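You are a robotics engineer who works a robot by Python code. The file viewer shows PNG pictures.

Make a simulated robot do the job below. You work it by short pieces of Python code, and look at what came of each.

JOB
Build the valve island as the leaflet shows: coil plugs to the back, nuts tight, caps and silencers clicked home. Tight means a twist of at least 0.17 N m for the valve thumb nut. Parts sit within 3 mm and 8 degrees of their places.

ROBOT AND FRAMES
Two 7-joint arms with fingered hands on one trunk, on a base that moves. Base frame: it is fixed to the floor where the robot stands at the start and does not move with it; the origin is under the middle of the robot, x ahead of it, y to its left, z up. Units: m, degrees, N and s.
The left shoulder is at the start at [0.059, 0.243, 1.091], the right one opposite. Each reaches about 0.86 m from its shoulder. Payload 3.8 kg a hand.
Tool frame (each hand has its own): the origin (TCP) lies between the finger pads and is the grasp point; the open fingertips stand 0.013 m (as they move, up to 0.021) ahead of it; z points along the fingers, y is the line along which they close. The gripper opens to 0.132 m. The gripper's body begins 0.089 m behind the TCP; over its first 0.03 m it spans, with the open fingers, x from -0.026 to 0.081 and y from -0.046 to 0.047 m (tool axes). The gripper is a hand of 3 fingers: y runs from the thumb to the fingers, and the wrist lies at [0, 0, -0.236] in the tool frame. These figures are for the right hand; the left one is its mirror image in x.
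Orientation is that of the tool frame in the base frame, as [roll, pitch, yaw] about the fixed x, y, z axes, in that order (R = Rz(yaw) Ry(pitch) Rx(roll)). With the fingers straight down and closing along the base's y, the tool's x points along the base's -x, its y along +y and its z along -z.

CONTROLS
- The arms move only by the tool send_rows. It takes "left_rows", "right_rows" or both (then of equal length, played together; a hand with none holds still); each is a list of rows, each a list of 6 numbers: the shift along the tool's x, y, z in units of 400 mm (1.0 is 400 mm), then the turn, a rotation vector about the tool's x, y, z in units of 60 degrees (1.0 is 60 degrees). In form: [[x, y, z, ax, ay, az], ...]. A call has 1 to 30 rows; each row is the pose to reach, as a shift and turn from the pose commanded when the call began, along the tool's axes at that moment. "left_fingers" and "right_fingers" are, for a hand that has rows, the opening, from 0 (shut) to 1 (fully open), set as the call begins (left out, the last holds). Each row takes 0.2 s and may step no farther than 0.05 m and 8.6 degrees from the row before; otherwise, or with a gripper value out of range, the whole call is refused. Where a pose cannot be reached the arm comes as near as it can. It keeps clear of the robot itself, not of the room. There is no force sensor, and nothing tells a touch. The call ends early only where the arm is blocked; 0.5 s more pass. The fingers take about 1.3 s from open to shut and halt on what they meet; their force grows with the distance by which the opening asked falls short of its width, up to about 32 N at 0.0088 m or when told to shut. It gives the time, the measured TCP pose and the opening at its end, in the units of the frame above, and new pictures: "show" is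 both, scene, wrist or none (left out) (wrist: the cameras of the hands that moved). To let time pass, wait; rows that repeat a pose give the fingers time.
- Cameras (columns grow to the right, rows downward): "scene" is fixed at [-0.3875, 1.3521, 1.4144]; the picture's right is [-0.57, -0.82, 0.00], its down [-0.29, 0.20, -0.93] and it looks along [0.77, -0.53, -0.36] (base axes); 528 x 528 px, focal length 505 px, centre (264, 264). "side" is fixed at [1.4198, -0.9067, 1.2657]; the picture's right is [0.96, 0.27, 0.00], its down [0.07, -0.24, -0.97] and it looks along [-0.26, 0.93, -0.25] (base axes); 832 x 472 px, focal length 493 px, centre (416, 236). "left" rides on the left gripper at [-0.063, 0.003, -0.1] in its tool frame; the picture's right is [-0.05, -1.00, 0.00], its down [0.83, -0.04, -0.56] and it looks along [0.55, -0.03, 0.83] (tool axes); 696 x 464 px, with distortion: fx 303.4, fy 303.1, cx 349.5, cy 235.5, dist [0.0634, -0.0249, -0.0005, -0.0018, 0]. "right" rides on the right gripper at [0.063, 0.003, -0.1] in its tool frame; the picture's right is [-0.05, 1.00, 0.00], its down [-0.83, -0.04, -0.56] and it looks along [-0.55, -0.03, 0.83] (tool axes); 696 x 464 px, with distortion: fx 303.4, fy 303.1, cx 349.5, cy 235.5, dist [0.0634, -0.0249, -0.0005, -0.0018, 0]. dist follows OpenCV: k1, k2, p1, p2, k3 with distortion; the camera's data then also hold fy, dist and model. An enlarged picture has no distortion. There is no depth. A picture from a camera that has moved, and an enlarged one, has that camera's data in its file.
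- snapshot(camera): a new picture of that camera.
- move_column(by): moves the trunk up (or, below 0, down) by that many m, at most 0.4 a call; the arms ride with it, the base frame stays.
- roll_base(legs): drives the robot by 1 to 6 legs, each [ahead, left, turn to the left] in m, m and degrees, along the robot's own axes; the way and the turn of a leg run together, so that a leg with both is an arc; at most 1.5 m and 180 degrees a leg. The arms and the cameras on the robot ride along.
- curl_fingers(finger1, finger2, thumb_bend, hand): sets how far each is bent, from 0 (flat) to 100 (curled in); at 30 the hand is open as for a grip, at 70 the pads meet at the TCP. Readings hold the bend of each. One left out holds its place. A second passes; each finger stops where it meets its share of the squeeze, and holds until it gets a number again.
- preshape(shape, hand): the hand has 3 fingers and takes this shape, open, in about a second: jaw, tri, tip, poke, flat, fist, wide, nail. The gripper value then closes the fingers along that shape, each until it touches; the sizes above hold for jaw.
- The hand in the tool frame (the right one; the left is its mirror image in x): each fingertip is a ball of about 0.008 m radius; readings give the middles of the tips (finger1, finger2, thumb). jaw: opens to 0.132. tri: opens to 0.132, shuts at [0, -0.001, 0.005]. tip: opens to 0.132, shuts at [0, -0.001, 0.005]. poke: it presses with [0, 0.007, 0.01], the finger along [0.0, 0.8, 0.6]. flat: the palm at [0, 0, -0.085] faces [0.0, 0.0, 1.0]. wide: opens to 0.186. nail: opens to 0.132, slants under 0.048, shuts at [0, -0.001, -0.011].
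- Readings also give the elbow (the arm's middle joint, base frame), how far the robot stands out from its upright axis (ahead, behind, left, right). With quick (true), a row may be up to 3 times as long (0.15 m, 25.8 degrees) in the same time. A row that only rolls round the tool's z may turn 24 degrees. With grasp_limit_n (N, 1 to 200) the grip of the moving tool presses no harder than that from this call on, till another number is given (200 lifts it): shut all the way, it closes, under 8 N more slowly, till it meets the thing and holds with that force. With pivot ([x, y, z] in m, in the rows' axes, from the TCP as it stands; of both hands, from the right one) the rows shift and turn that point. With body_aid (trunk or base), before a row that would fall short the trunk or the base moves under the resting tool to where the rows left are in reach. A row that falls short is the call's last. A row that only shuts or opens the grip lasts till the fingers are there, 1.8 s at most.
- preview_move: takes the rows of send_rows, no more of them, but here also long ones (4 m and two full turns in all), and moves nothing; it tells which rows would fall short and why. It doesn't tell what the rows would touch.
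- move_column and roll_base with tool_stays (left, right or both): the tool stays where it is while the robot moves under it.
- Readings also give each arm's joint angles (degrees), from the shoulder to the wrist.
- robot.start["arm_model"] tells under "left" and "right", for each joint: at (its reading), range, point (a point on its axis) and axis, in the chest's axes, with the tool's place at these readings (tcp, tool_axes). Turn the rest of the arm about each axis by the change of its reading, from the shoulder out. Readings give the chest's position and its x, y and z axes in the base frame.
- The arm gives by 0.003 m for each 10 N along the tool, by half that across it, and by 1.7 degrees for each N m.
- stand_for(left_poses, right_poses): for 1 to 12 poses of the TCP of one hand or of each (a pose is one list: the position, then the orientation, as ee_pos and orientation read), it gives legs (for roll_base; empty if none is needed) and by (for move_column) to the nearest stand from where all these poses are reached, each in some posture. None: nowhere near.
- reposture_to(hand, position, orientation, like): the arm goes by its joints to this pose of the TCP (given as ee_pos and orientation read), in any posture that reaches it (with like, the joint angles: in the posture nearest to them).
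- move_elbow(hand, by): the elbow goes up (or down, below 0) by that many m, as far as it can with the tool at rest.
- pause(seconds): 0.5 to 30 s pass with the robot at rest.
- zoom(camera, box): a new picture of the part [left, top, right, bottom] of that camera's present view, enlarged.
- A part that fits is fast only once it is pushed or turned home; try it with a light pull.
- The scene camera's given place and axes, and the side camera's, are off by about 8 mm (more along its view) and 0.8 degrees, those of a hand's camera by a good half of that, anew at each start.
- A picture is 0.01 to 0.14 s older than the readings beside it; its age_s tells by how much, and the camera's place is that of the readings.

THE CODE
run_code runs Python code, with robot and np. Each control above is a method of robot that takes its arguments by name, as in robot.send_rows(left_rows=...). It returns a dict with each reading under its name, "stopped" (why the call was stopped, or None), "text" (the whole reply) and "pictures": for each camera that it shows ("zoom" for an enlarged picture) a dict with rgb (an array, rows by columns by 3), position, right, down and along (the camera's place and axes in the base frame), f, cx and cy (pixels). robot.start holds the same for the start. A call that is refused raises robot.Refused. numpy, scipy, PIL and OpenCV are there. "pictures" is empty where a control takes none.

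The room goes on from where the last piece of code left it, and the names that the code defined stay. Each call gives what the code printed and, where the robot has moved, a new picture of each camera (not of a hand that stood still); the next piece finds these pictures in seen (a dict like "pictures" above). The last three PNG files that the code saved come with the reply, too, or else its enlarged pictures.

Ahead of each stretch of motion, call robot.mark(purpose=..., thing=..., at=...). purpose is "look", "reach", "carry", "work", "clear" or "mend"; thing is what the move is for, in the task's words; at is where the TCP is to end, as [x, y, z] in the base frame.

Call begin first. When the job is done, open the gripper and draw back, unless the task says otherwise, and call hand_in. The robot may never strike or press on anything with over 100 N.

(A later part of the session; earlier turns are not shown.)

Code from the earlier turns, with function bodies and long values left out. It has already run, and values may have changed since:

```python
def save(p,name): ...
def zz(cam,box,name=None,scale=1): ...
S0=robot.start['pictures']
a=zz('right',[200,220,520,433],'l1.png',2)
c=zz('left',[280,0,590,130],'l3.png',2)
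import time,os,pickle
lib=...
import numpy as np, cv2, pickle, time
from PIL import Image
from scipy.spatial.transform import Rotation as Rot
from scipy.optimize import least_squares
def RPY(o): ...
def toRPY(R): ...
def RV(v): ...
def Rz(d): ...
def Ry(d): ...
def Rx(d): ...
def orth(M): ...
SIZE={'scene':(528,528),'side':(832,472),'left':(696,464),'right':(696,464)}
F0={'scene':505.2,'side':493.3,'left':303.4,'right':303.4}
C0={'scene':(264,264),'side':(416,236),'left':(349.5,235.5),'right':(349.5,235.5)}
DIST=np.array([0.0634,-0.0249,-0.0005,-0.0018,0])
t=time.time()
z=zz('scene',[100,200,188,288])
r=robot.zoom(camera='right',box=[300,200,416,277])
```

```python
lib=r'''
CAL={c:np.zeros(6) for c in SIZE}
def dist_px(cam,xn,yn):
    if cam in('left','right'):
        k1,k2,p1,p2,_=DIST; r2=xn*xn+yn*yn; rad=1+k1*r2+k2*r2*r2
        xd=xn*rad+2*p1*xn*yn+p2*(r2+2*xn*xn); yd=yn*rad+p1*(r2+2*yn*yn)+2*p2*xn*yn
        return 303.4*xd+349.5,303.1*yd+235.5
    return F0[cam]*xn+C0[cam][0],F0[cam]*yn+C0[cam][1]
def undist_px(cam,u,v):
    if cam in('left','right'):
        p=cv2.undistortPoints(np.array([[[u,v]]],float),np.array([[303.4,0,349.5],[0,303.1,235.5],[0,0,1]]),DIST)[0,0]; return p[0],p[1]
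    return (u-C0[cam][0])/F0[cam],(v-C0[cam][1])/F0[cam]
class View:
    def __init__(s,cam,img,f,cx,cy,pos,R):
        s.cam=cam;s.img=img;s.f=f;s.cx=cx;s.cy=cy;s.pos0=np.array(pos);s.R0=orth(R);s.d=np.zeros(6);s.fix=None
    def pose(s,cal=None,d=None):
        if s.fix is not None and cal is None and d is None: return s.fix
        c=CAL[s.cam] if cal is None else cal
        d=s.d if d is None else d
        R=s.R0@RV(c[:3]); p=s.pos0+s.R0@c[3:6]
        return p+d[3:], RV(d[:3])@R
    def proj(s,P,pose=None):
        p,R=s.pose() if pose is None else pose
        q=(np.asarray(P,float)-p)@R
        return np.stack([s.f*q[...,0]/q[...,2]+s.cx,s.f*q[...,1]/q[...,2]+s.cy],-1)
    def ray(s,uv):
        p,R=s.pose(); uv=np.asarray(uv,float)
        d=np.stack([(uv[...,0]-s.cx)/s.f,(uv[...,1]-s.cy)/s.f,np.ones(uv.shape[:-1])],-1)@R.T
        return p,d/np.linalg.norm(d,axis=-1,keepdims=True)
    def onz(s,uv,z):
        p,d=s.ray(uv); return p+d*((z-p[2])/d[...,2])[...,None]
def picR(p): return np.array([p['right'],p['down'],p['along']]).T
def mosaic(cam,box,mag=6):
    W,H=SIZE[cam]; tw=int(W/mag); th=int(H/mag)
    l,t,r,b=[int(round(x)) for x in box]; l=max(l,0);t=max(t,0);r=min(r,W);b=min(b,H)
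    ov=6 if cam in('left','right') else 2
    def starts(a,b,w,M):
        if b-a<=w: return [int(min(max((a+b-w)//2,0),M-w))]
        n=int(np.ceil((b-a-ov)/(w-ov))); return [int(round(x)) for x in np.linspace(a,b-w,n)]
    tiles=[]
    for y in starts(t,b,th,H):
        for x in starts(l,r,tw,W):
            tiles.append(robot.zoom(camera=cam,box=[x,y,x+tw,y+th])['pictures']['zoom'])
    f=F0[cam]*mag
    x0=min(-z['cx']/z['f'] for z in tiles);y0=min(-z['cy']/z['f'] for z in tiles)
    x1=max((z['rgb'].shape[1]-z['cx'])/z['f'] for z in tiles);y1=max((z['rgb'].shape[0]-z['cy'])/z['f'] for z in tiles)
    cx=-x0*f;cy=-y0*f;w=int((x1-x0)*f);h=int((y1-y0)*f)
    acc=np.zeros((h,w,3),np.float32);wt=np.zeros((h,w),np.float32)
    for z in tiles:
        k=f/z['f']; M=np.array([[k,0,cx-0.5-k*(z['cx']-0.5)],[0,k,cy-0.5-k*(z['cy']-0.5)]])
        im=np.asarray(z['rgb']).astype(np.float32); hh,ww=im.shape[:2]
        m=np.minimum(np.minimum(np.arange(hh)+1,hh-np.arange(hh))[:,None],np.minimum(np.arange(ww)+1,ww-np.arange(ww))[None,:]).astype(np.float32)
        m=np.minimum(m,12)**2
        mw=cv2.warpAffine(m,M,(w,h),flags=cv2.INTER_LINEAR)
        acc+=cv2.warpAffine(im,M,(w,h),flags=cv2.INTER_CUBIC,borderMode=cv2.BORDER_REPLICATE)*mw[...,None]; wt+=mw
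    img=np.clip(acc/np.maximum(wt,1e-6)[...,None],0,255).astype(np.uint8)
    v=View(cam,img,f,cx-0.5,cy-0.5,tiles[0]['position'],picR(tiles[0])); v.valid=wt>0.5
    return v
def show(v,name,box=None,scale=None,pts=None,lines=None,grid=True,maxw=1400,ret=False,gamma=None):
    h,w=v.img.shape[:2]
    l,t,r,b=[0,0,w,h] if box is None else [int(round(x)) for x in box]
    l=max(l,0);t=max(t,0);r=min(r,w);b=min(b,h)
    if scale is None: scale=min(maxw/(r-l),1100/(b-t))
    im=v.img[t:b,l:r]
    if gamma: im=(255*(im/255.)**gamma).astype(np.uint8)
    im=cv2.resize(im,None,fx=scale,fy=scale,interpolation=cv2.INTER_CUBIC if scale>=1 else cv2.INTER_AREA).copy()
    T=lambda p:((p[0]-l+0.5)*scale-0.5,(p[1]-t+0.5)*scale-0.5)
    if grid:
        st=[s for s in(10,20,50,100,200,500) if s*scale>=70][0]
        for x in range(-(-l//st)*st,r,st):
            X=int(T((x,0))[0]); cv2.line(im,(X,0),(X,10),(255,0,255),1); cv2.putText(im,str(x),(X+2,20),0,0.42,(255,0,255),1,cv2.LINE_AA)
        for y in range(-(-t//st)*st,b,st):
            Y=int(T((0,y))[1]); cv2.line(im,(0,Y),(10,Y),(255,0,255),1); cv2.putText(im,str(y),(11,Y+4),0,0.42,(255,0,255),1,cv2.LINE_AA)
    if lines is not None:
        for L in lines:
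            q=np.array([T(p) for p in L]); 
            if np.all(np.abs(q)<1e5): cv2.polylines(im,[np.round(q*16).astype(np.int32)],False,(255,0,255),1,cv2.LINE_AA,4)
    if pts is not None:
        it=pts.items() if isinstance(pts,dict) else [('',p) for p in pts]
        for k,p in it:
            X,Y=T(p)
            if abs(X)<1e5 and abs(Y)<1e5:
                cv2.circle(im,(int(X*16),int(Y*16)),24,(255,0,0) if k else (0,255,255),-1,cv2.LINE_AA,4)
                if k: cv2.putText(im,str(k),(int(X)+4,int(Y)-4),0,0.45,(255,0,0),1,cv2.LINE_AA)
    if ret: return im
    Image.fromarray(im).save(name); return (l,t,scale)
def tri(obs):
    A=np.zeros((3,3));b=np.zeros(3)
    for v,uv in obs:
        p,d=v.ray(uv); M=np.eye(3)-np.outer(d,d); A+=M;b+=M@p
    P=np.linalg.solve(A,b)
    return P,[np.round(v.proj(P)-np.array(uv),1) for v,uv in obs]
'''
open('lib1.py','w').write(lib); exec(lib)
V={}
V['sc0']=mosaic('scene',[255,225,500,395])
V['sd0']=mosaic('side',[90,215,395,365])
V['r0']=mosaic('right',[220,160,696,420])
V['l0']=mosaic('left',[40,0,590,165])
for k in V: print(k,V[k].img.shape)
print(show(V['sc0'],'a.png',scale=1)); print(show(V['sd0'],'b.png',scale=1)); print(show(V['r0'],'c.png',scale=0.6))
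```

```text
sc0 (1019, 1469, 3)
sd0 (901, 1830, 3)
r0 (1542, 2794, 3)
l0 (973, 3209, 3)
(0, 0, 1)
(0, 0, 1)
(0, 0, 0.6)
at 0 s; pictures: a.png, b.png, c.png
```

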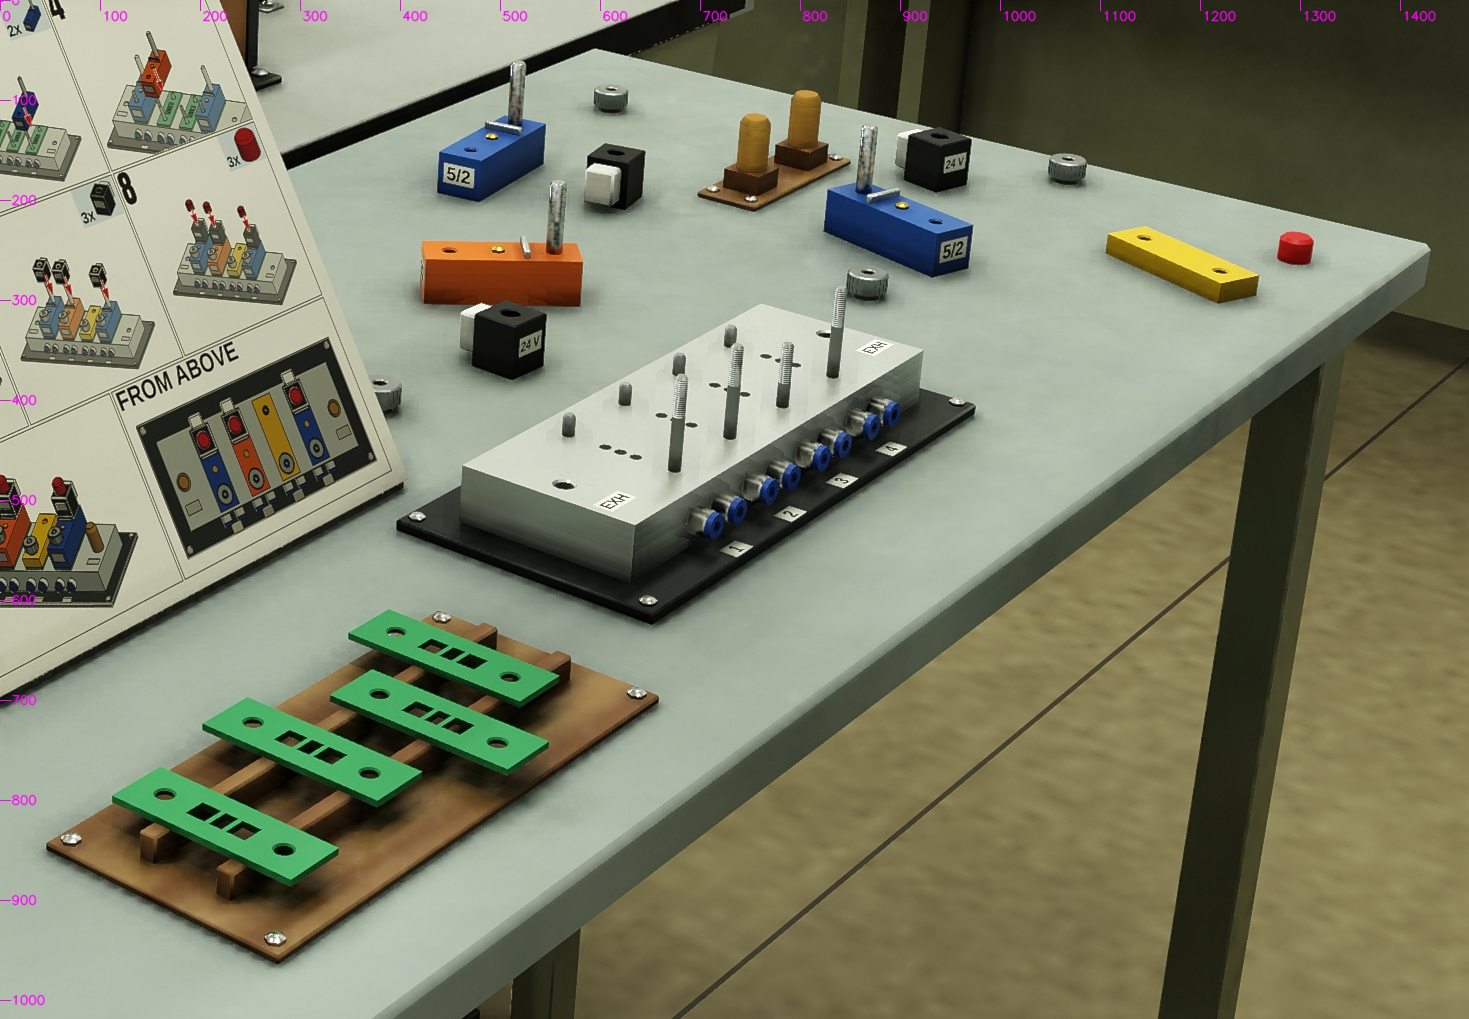

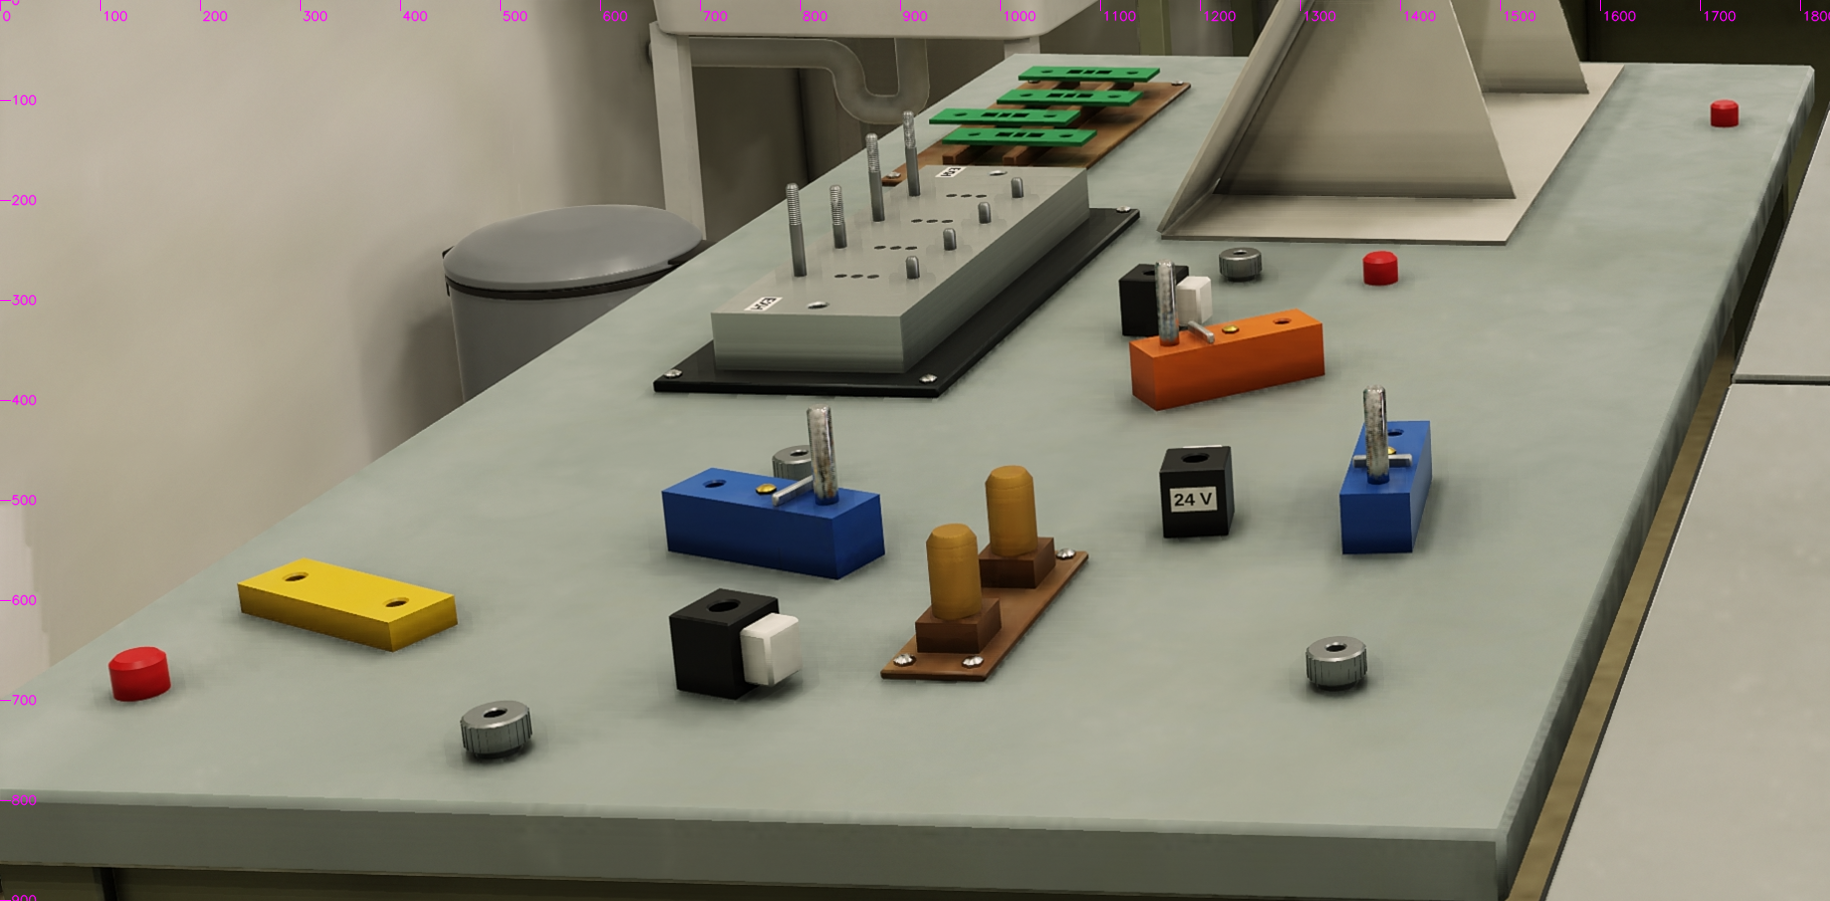

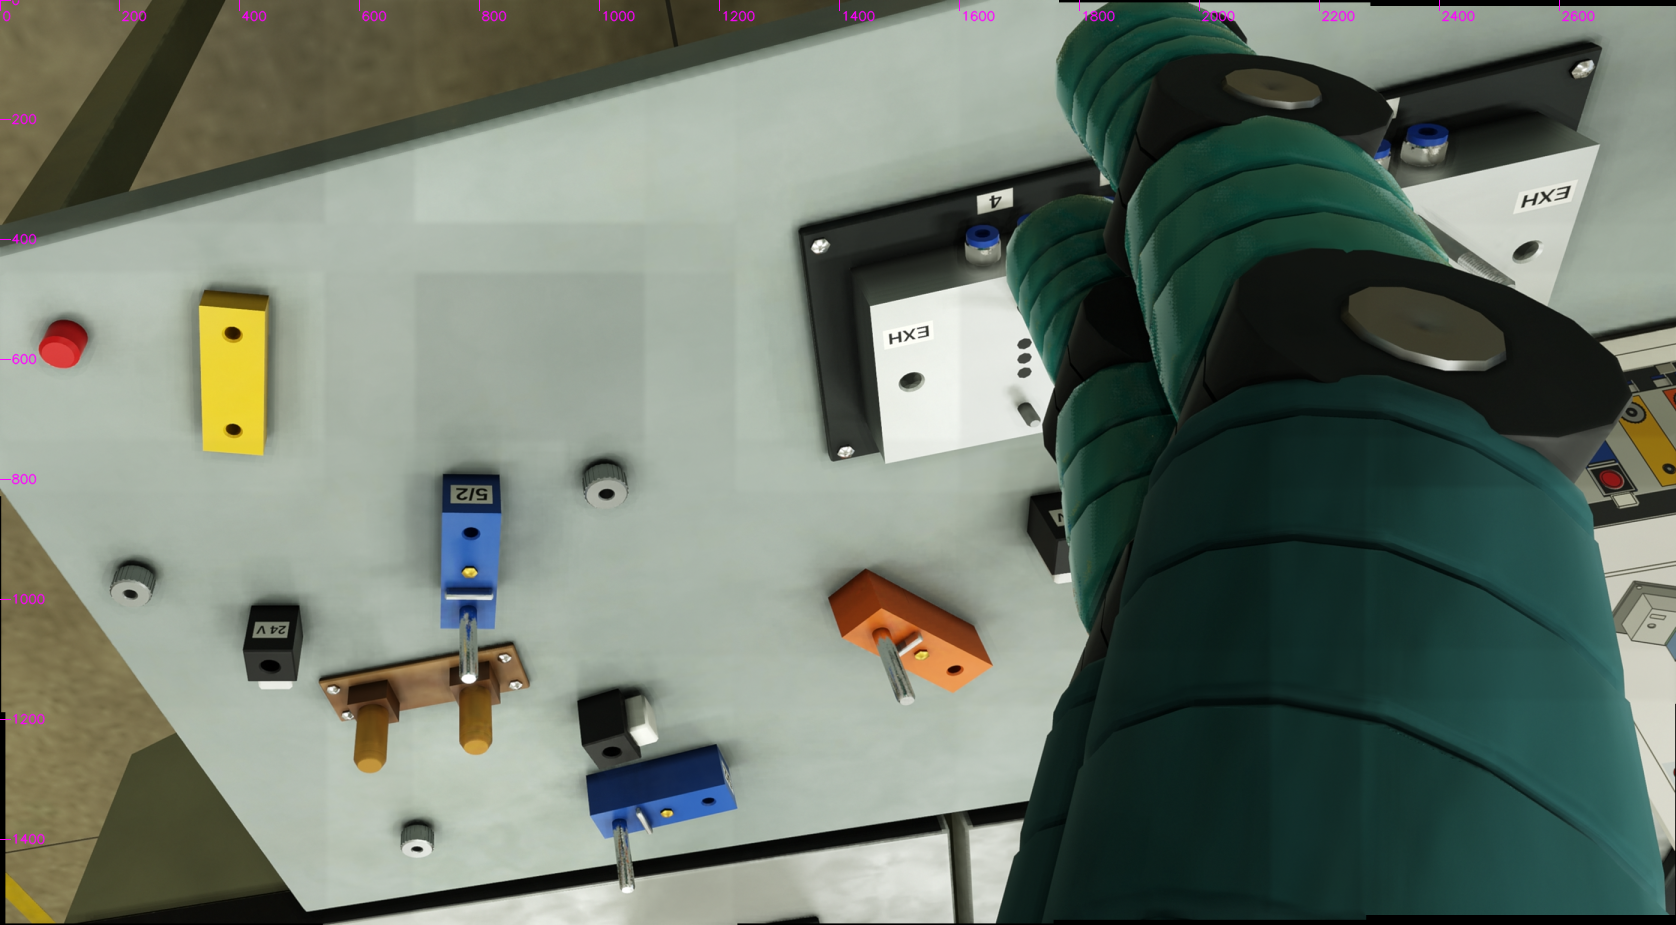

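```python
print(show(V['l0'],'a.png',box=[0,0,1600,973],scale=1)); print(show(V['l0'],'b.png',box=[1500,0,3209,700],scale=1))
V['sc1']=mosaic('scene',[140,260,228,348]); print(show(V['sc1'],'c.png',scale=1.5))
```

```text
(0, 0, 1)
(1500, 0, 1)
(0, 0, 1.5)
at 0 s; pictures: a.png, b.png, c.png
```

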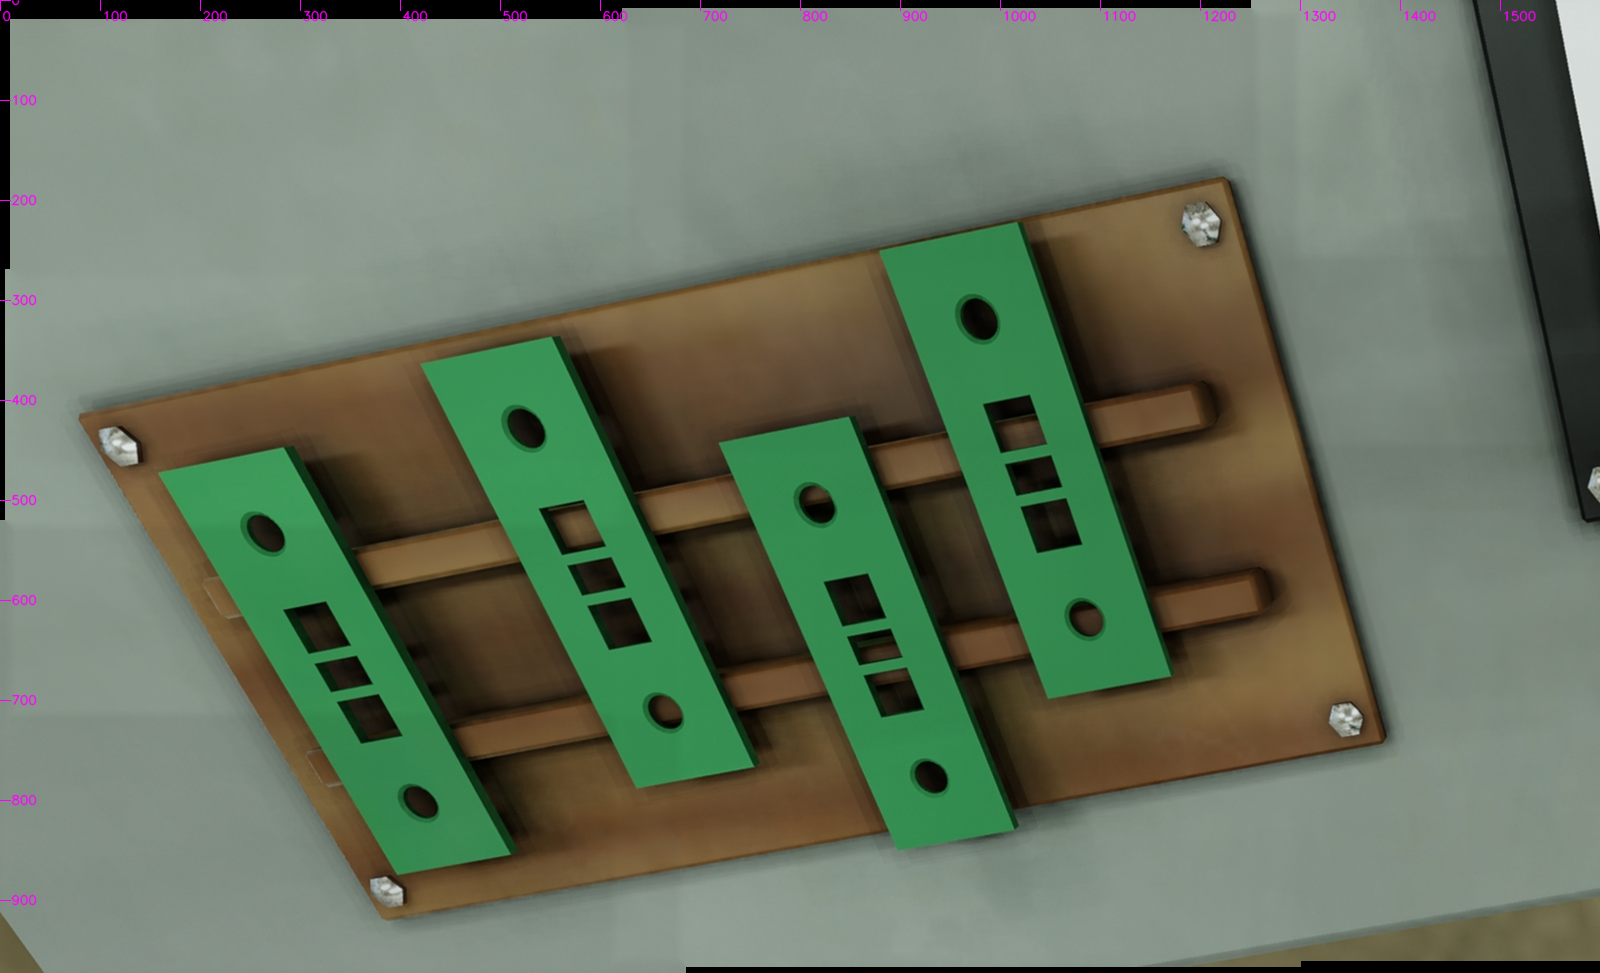

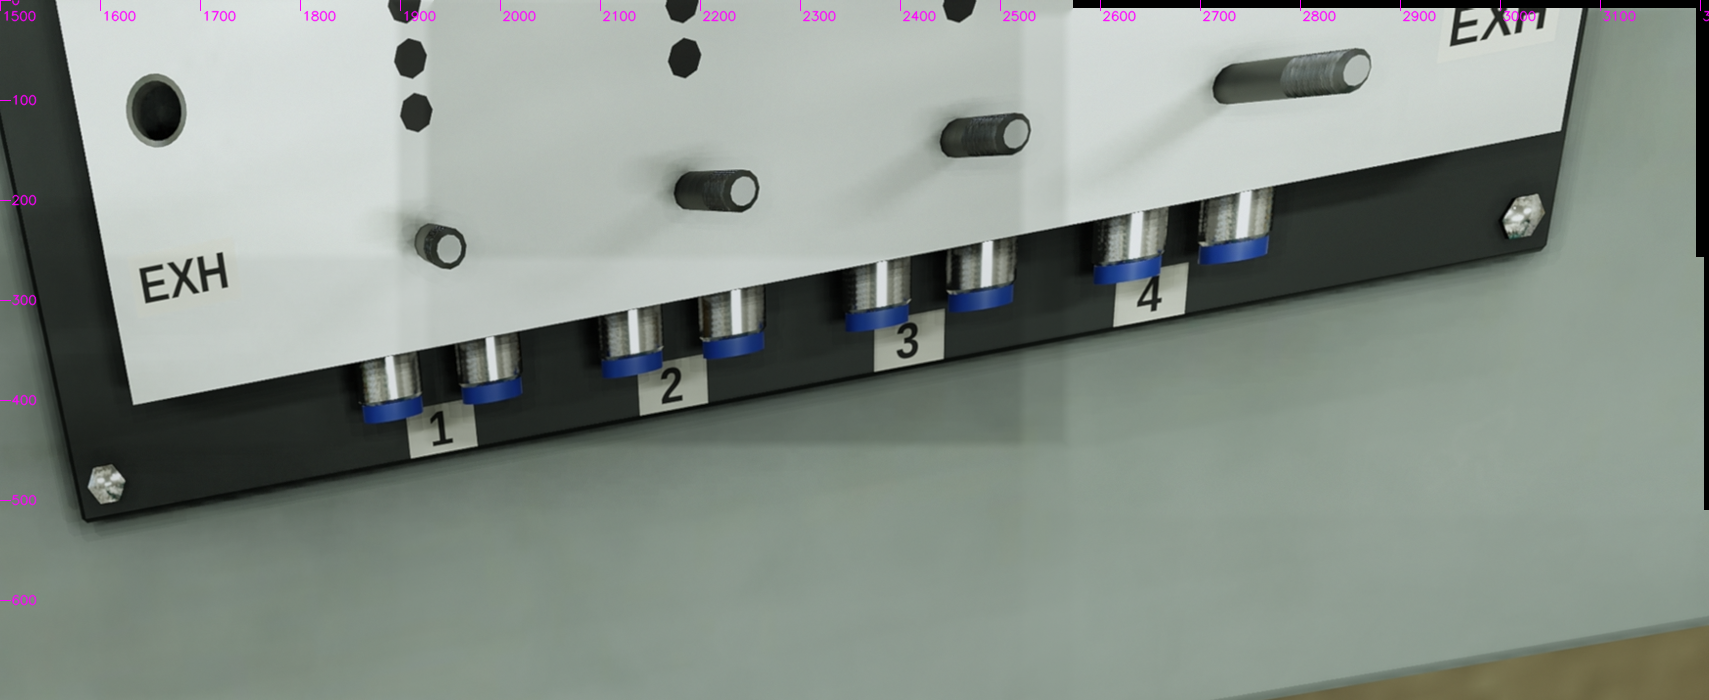

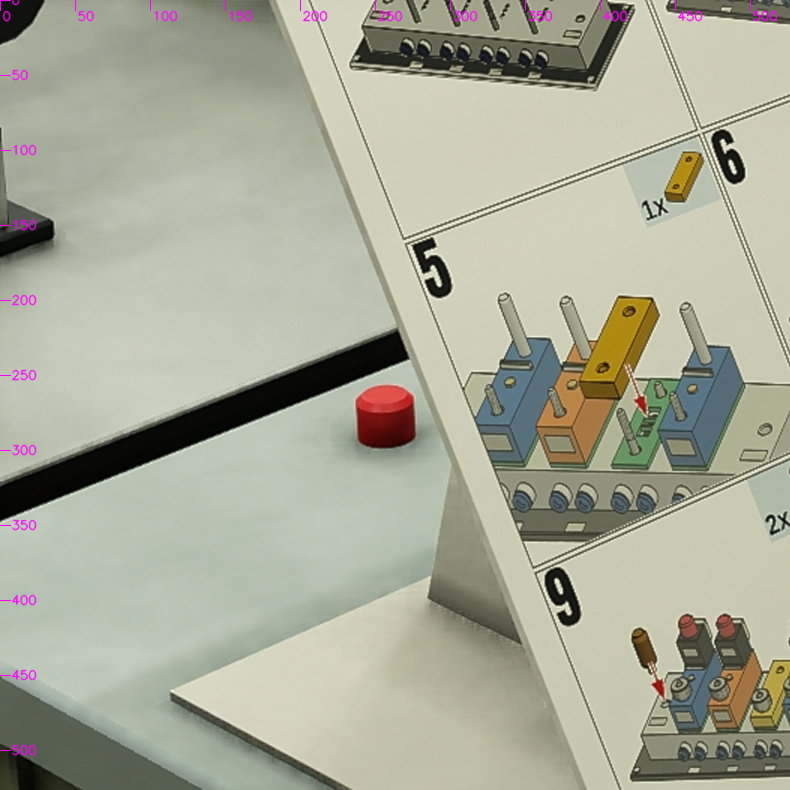

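```python
O={}
def add(vn,d,k=1):
    for n,uv in d.items(): O.setdefault(n,[]).append((vn,np.array(uv,float)/k))
add('sc0',dict(EL=(564,485),BL=(462,466),FL=(635,523),FR=(923,350),BR=(762,304),sBL=(417,516),sFL=(648,600),sFR=(957,402),S1=(682,376),S2=(738,345),S3=(788,343),S4=(841,288),P1=(569,414),P2=(625,384),P3=(679,354),P4=(731,326),h1f=(635,457),h1m=(620,452),
 Gab=(164,794),Gaf=(284,849),Gbb=(253,722),Gbf=(369,773),Gcb=(379,694),Gcf=(497,742),Gdb=(396,632),Gdf=(510,677),tBL=(71,838),tFL=(275,938),tFR=(637,692),tBR=(441,617),
 Y1=(1220,270),Y2=(1144,237),BAh=(935,221),BAb=(902,205),BAt=(869,127),BBh=(471,150),BBb=(492,136),BBt=(519,63),Oh=(449,250),Ob=(498,250),Ot=(559,183),CA=(940,136),CB=(617,152),CC=(511,309),NA=(868,274),NB=(1068,159),NC=(610,91),ND=(381,382),KA=(1296,238),SA=(806,94),SB=(756,117)))
add('sd0',dict(ER=(818,305),EL=(998,173),FR=(711,313),BR=(901,316),BL=(1087,169),sFR=(672,373),sBR=(928,378),sBL=(1124,209),S4=(792,185),S3=(836,186),S2=(872,135),S1=(908,112),P4=(912,258),P3=(950,230),P2=(984,204),P1=(1017,179),h1f=(951,196),h1m=(966,196),
 Gdf=(972,134),Gdb=(1067,136),Gcf=(957,115),Gcb=(1052,116),Gbf=(1023,96),Gbb=(1115,97),Gaf=(1044,72),Gab=(1132,73),tBL=(1178,83),
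 Y1=(296,577),Y2=(397,603),BAh=(714,483),BAb=(766,489),BAt=(819,409),BBh=(1394,432),BBt=(1375,387),Oh=(1282,321),Ob=(1230,329),Ot=(1165,263),CA=(724,605),CB=(1195,458),CC=(1153,272),NA=(799,453),NB=(495,713),NC=(1336,647),ND=(1240,254),KA=(138,656),KC=(1724,104),SA=(951,529),SB=(1009,470)))
add('r0',dict(ER=(911,381),EL=(1527,250),FR=(870,305),BR=(885,462),FL=(1598,145),sFR=(820,245),sBR=(845,452),sFL=(1582,69),Y1=(232,333),Y2=(233,430),BAh=(471,533),BAb=(469,572),BAt=(469,679),BBh=(708,800),BBb=(667,813),BBt=(627,889),Oh=(954,670),Ob=(921,655),Ot=(907,700),CA=(270,665),CB=(612,751),NA=(606,493),NB=(130,593),NC=(417,848),KA=(60,351),SA=(370,765),SB=(476,747)),0.6)
add('l0',dict(EL=(1656,110),FL=(1633,404),FR=(3061,131),sFL=(1606,483),sFR=(3023,216),S1=(1948,248),S2=(2243,191),S3=(2516,133),S4=(2857,69),h1f=(1916,112),h1m=(1910,58),Gab=(263,532),Gaf=(418,801),Gbb=(523,427),Gbf=(663,711),Gcb=(814,503),Gcf=(929,776),Gdb=(977,319),Gdf=(1084,618),tBL=(119,446),tBR=(1201,223),tFR=(1346,719),tFL=(387,891)))
add('sc1',dict(KC=(385,395)),1.5)
names=list(O); cams=['scene','side','left','right']
P0=np.array([tri([(V[v],uv) for v,uv in O[n]])[0] for n in names])
flat=[['EL','ER','BL','FL','FR','BR','h1f','h1m'],['Gab','Gaf','Gbb','Gbf','Gcb','Gcf','Gdb','Gdf'],['NA','NB','NC','ND'],['KA','KC'],['CA','CB','CC'],['BAh','BBh','Oh'],['tBL','tBR','tFL','tFR']]
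def res(x):
    cal={c:x[6*i:6*i+6] for i,c in enumerate(cams)}; P=x[24:].reshape(-1,3); r=[]
    poses={k:V[k].pose(cal[V[k].cam]) for k in V}
    for i,n in enumerate(names):
        for v,uv in O[n]: r+=list((V[v].proj(P[i],poses[v])-uv)/1.0)
    for c in cams:
        k=1 if c in('scene','side') else 0.55
        r+=list(cal[c][:3]/(np.radians(0.5)*k))+list(cal[c][3:]/(np.array([0.005,0.005,0.008])*k))
    for g in flat:
        z=np.array([P[names.index(n),2] for n in g]); r+=list((z-z.mean())/0.0002)
    return np.array(r)
s=least_squares(res,np.r_[np.zeros(24),P0.ravel()],loss='soft_l1',x_scale=0.001)
for i,c in enumerate(cams): CAL[c]=s.x[6*i:6*i+6]; print(c,np.degrees(CAL[c][:3]),CAL[c][3:]*1000)
PT={n:p for n,p in zip(names,s.x[24:].reshape(-1,3))}
for n in names: print(n,PT[n],[np.round(V[v].proj(PT[n])-uv,1).tolist() for v,uv in O[n]])
```

```text
scene [ 0.3772  0.2719 -0.125 ] [-6.1166  2.4947  0.6165]
side [ 0.0368 -0.1287 -0.3405] [-0.3592 -4.0625 -0.7779]
left [ 0.2793  0.4967 -0.1708] [ 4.0672  0.2358 -3.2993]
right [ 0.1765  0.25   -0.003 ] [ 1.1095 -1.7644  1.4661]
EL [0.4885 0.4681 0.8341] [[0.1, -0.7], [-0.8, 0.4], [-0.4, 1.8], [-0.8, 0.5]]
BL [0.5293 0.4922 0.8341] [[-0.2, -0.6], [-0.5, -1.0]]
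FL [0.4416 0.4714 0.8343] [[-0.3, 1.1], [0.4, -1.2], [0.7, -1.0]]
FR [0.5009 0.2131 0.8342] [[0.4, -0.1], [-0.5, 0.0], [-0.1, 0.0], [-0.3, -0.3]]
BR [0.5888 0.2335 0.8342] [[-1.2, -0.2], [-1.6, 0.7], [0.1, 0.1]]
sBL [0.5422 0.5062 0.8076] [[-0.3, -0.1], [-0.3, 0.2]]
sFL [0.4236 0.4789 0.8075] [[-0.2, -0.2], [-0.1, -0.0], [-0.1, 0.1]]
sFR [0.4882 0.1988 0.8074] [[0.2, -0.3], [1.0, 1.2], [0.4, -0.1], [0.3, 0.2]]
S1 [0.4717 0.4167 0.8801] [[-0.6, -0.2], [-0.1, 0.2], [0.1, 0.1]]
S2 [0.4825 0.3696 0.8802] [[-0.6, -0.1], [-0.6, 0.1], [0.0, 0.0]]
S3 [0.4934 0.3226 0.8663] [[-0.4, 0.0], [-0.5, -0.0], [0.0, -0.0]]
S4 [0.5044 0.2755 0.8801] [[-0.2, -0.4], [0.2, 0.3], [0.0, 0.1]]
P1 [0.5269 0.4289 0.8444] [[0.0, 0.0], [0.0, -0.0]]
P2 [0.5375 0.3823 0.8442] [[0.3, 0.1], [0.3, -0.1]]
P3 [0.5488 0.335  0.8444] [[-0.1, -0.0], [-0.1, 0.0]]
P4 [0.5594 0.2878 0.8445] [[0.1, 0.0], [0.1, -0.0]]
h1f [0.4911 0.4211 0.8342] [[0.5, 0.0], [0.5, -0.1], [-0.0, -0.0]]
h1m [0.4989 0.423  0.8342] [[0.3, 0.0], [0.2, 0.1], [-0.1, -0.0]]
Gab [0.3993 0.7572 0.8188] [[0.4, -0.0], [-0.1, 0.0], [-0.2, -0.1]]
Gaf [0.3443 0.7445 0.8188] [[-0.4, 0.1], [2.7, -0.4], [0.4, 0.3]]
Gbb [0.4224 0.6969 0.8188] [[-0.5, 0.2], [-0.9, -0.3], [0.1, -0.1]]
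Gbf [0.3675 0.6842 0.8188] [[0.2, -0.1], [3.0, -0.7], [0.1, 0.2]]
Gcb [0.4117 0.6415 0.8188] [[-0.2, -0.2], [-1.6, 0.2], [-0.1, -0.1]]
Gcf [0.3567 0.6289 0.8188] [[0.3, 0.4], [3.0, -0.3], [0.2, 0.1]]
Gdb [0.4471 0.6018 0.8188] [[0.0, -0.0], [-1.1, 0.1], [-0.1, -0.2]]
Gdf [0.3923 0.5892 0.8188] [[-0.2, -0.1], [1.4, 0.5], [0.2, 0.3]]
tBL [0.4118 0.7908 0.8052] [[0.1, 0.1], [-0.9, -0.0], [-0.1, -0.2]]
tFL [0.3177 0.7694 0.8052] [[0.1, -0.1], [-0.1, -0.0]]
tFR [0.3712 0.5379 0.8052] [[-0.1, 0.4], [0.1, -0.1]]
tBR [0.4654 0.5595 0.8052] [[0.6, 0.0], [-0.2, -0.1]]
Y1 [ 0.5174 -0.0539  0.8122] [[-0.0, 0.7], [-0.5, -0.0], [0.2, 0.4]]
Y2 [ 0.5733 -0.063   0.8122] [[-0.2, 0.8], [0.1, -0.4], [-0.3, 0.0]]
BAh [0.6324 0.045  0.8265] [[0.9, 0.4], [0.9, -0.0], [-0.1, -0.1]]
BAb [0.6585 0.0428 0.8278] [[-0.0, 0.2], [0.2, -0.4], [-0.3, -0.1]]
BAt [0.689  0.0408 0.8661] [[-0.3, -1.0], [1.1, -1.2], [-0.7, -2.2]]
BBh [0.8699 0.1764 0.8264] [[0.1, 0.3], [-0.5, 0.4], [0.4, 1.4]]
BBb [0.8784 0.152  0.8283] [[0.0, 0.1], [0.0, 0.1]]
BBt [0.8892 0.1233 0.8667] [[-0.6, -0.5], [-0.5, 0.6], [0.2, 0.1]]
Oh [0.752  0.2993 0.8265] [[0.6, 0.1], [0.4, 0.2], [0.1, 0.0]]
Ob [0.7362 0.2784 0.8277] [[0.2, -1.3], [0.5, 0.0], [0.0, -0.6]]
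Ot [0.7181 0.2546 0.8663] [[-1.1, -0.3], [-0.0, -1.4], [-0.5, -0.7]]
CA [ 0.7217 -0.0651  0.8305] [[-0.1, 0.4], [-0.2, -0.4], [-0.1, 0.3]]
CB [0.8094 0.1168 0.8305] [[-0.3, 0.8], [-0.2, -0.9], [-0.3, 0.3]]
CC [0.6604 0.3393 0.8307] [[0.7, 1.8], [0.9, 0.5]]
NA [0.6218 0.1113 0.814 ] [[0.1, -1.7], [-0.2, 0.5], [0.3, -0.0]]
NB [ 0.6805 -0.1345  0.8141] [[-0.2, 0.5], [0.1, 0.1], [-0.2, -0.2]]
NC [ 0.9344 -0.0036  0.8141] [[0.8, -0.7], [0.3, 0.1], [0.2, -0.3]]
ND [0.6576 0.4287 0.814 ] [[-0.1, -0.3], [-0.2, -0.2]]
KA [ 0.5222 -0.1306  0.8135] [[0.6, 0.1], [-0.2, -0.1], [0.3, 0.4]]
SA [ 0.7859 -0.0174  0.8487] [[0.2, 0.1], [0.3, -0.2], [-0.1, -0.1]]
SB [0.7725 0.041  0.8488] [[-0.3, -0.2], [-0.2, 0.1], [0.1, -0.0]]
ER [0.542  0.2369 0.8342] [[-0.3, 0.7], [0.2, 0.2]]
sBR [0.6068 0.2259 0.8081] [[-0.2, 0.2], [0.1, 0.1]]
KC [0.7897 0.81   0.8136] [[0.4, -0.1], [0.3, 0.5]]
at 0 s; pictures: none, as the robot has not moved
```

```python
Mo=(PT['FL']+PT['FR']+PT['BL']+PT['BR'])/4
d=(PT['FL']-PT['FR'])+(PT['BL']-PT['BR']); Myaw=np.degrees(np.arctan2(d[1],d[0]))-90
MR=Rz(Myaw); print(Mo,Myaw)
toM=lambda p:(np.asarray(p)-Mo)@MR
frM=lambda q:Mo+np.asarray(q)@MR.T
for n in names: print(n,np.round(toM(PT[n])*1000,1),end=' | ')
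zt=0.802
print()
print('table',toM(V['sc0'].onz((595,49),zt)),toM(V['sc0'].onz((1428,245),zt)),toM(V['sd0'].onz((1812,68),zt)),toM(V['sd0'].onz((1015,55),zt)))
print('KB',toM(V['sd0'].onz((1380,256),0.8136)))
print('leaf base',[toM(V['sd0'].onz(p,zt+0.002)) for p in [(1160,236),(1506,242),(1623,64)]], toM(V['sc1'].onz((171/1.5,692/1.5),zt+0.002)),toM(V['sc0'].onz((403,487),zt)))
def base_view(cam,p):
    return View(cam,np.asarray(p['rgb']).astype(np.uint8),p['f'],p['cx']-0.5,p['cy']-0.5,p['position'],picR(p))
vs=base_view('scene',S0['scene']); vd=base_view('side',S0['side'])
print('leaf top R',toM(tri([(vs,(283.5,205)),(vd,(343,168))])[0]),tri([(vs,(283.5,205)),(vd,(343,168))])[1])
print('leaf top L',toM(tri([(vs,(162,239)),(vd,(348,161))])[0]),tri([(vs,(162,239)),(vd,(348,161))])[1])
def P6(q,yaw): return list(frM(q))+[180,0,yaw]
for nm,L,R in [('NC',None,[P6([0.329,-0.441,-0.02],Myaw)]),('KC',[P6([0.37,0.384,-0.02],Myaw+180)],None),('man',[P6([0,0.072,0.0],Myaw+180),P6([0,-0.072,0.1],Myaw+180),P6([-0.05,0.42,0.0],Myaw+180)],None),
   ('allR',None,[P6([0.329,-0.441,-0.02],Myaw),P6([0,0.12,0.0],Myaw),P6([0.03,0.072,0.12],Myaw),P6([-0.1,-0.473,-0.02],Myaw),P6([0.31,-0.28,-0.01],Myaw),P6([0.156,0.04,-0.01],Myaw)])]:
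    kw={}
    if L: kw['left_poses']=L
    if R: kw['right_poses']=R
    r=robot.stand_for(**kw); print(nm,r['text'])
```

```text
[0.5152 0.3525 0.8342] 12.944535040691079
EL [ -0.1 118.6  -0.1] | BL [ 45.1 132.9  -0.1] | FL [-45.1 132.3   0.1] | FR [ -45.1 -132.7    0. ] | BR [  45.1 -132.5    0. ] | sBL [ 60.8 143.6 -26.7] | sFL [-60.9 143.6 -26.7] | sFR [ -60.7 -143.8  -26.8] | S1 [-28.   72.3  45.9] | S2 [-28.   23.9  46. ] | S3 [-27.9 -24.3  32.1] | S4 [-27.8 -72.6  45.9] | P1 [28.6 71.8 10.2] | P2 [28.5 24.  10. ] | P3 [ 28.9 -24.7  10.2] | P4 [ 28.6 -73.1  10.3] | h1f [-8.  72.2 -0. ] | h1m [-0.  72.3  0. ] | Gab [-22.3 420.3 -15.4] | Gaf [-78.7 420.3 -15.4] | Gbb [-13.3 356.4 -15.4] | Gbf [-69.6 356.4 -15.4] | Gcb [-36.1 304.8 -15.4] | Gcf [-92.5 304.8 -15.4] | Gdb [-10.5 258.2 -15.4] | Gdf [-66.7 258.2 -15.4] | tBL [ -2.5 450.3 -29. ] | tFL [-99.1 450.5 -29. ] | tFR [-98.8 212.9 -29. ] | tBR [ -2.1 212.9 -29. ] | Y1 [ -88.9 -396.6  -22. ] | Y2 [ -36.4 -418.   -22. ] | BAh [  45.3 -326.    -7.7] | BAb [  70.3 -334.    -6.4] | BAt [  99.6 -342.7   31.9] | BBh [ 306.2 -251.1   -7.8] | BBb [ 309.1 -276.8   -5.9] | BBt [ 313.2 -307.2   32.4] | Oh [ 218.9 -105.    -7.7] | Ob [ 198.8 -121.8   -6.5] | Ot [ 175.9 -140.9   32.1] | CA [ 107.7 -453.3   -3.7] | CB [ 233.9 -295.7   -3.7] | CC [138.6 -45.5  -3.5] | NA [  49.9 -259.   -20.2] | NB [  52.  -511.7  -20.1] | NC [ 328.8 -441.   -20.2] | ND [155.9  42.4 -20.2] | KA [-101.4 -472.4  -20.7] | SA [ 181.  -421.2   14.5] | SB [ 181.  -361.2   14.6] | ER [   0.3 -118.7    0. ] | sBR [  61.  -144.   -26.1] | KC [370.  384.3 -20.6] | 
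table [ 0.4067 -0.5455 -0.0322] [-0.1504 -0.5441 -0.0322] [ 0.4115  0.5353 -0.0322] [-0.1427  0.5364 -0.0322]
KB [ 0.2298  0.0444 -0.0206]
leaf base [array([ 0.0933,  0.1048, -0.0302]), array([ 0.2843,  0.1056, -0.0302]), array([ 0.2823,  0.5298, -0.0302])] [ 0.2803  0.5336 -0.0302] [ 0.0902  0.1132 -0.0322]
leaf top R [0.2937 0.0669 0.2369] [array([-4.7, -7.3]), array([-4.7,  6.8])]
leaf top L [0.2395 0.5326 0.2308] [array([0. , 0.1]), array([ 0., -0.])]
NC legs: [[0.3, 0.15, 0.0], [0.0, 0.0, 15.0]]
by: 0.0
KC legs: [[0.3, 0.375, 0.0]]
by: 0.0
man legs: [[0.075, 0.075, 0.0]]
by: 0.0
allR legs: [[0.3, 0.3, 0.0], [0.0, 0.0, 15.0]]
by: 0.0
at 0 s; pictures: scene, side
```

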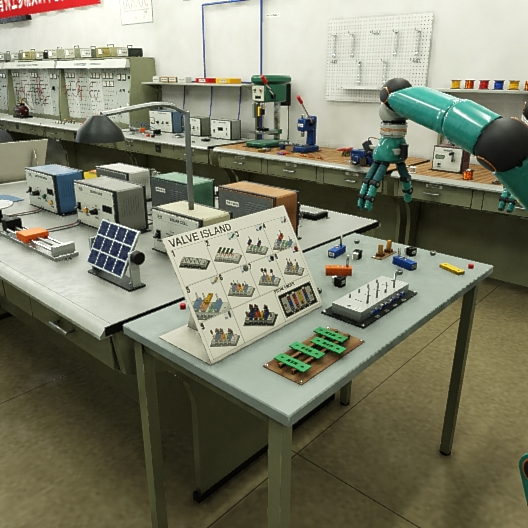

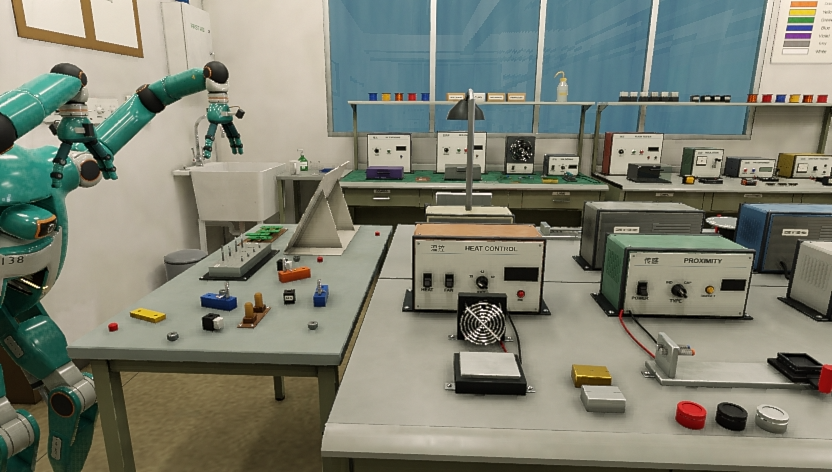

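```python
V['sdb']=mosaic('side',[0,90,277,472],mag=3)
v=V['sdb']; L=[]
for x in (0,0.1,0.2,0.3):
    L.append(v.proj([[x,-0.1,0.2],[x,-0.1,1.2]]))
for z in (0.4,0.6,0.8,1.0):
    L.append(v.proj([[-0.1,-0.1,z],[0.3,-0.1,z]]))
show(v,'a.png',lines=L)
V['sch']=mosaic('scene',[345,110,433,215]); show(V['sch'],'b.png',scale=1.6,pts=V['sch'].proj(np.array(robot.start['left_ee_pos'])+np.array(robot.start['left_fingertips']+[[0,0,0]])@RPY(robot.start['left_orientation']).T))
V['sdh']=mosaic('side',[30,60,260,190]); show(V['sdh'],'c.png',scale=1,pts=list(V['sdh'].proj(np.array(robot.start['left_ee_pos'])+np.array(robot.start['left_fingertips']+[[0,0,0]])@RPY(robot.start['left_orientation']).T))+list(V['sdh'].proj(np.array(robot.start['right_ee_pos'])+np.array(robot.start['right_fingertips']+[[0,0,0]])@RPY(robot.start['right_orientation']).T)))
```

```text
at 0 s; pictures: a.png, b.png, c.png
```

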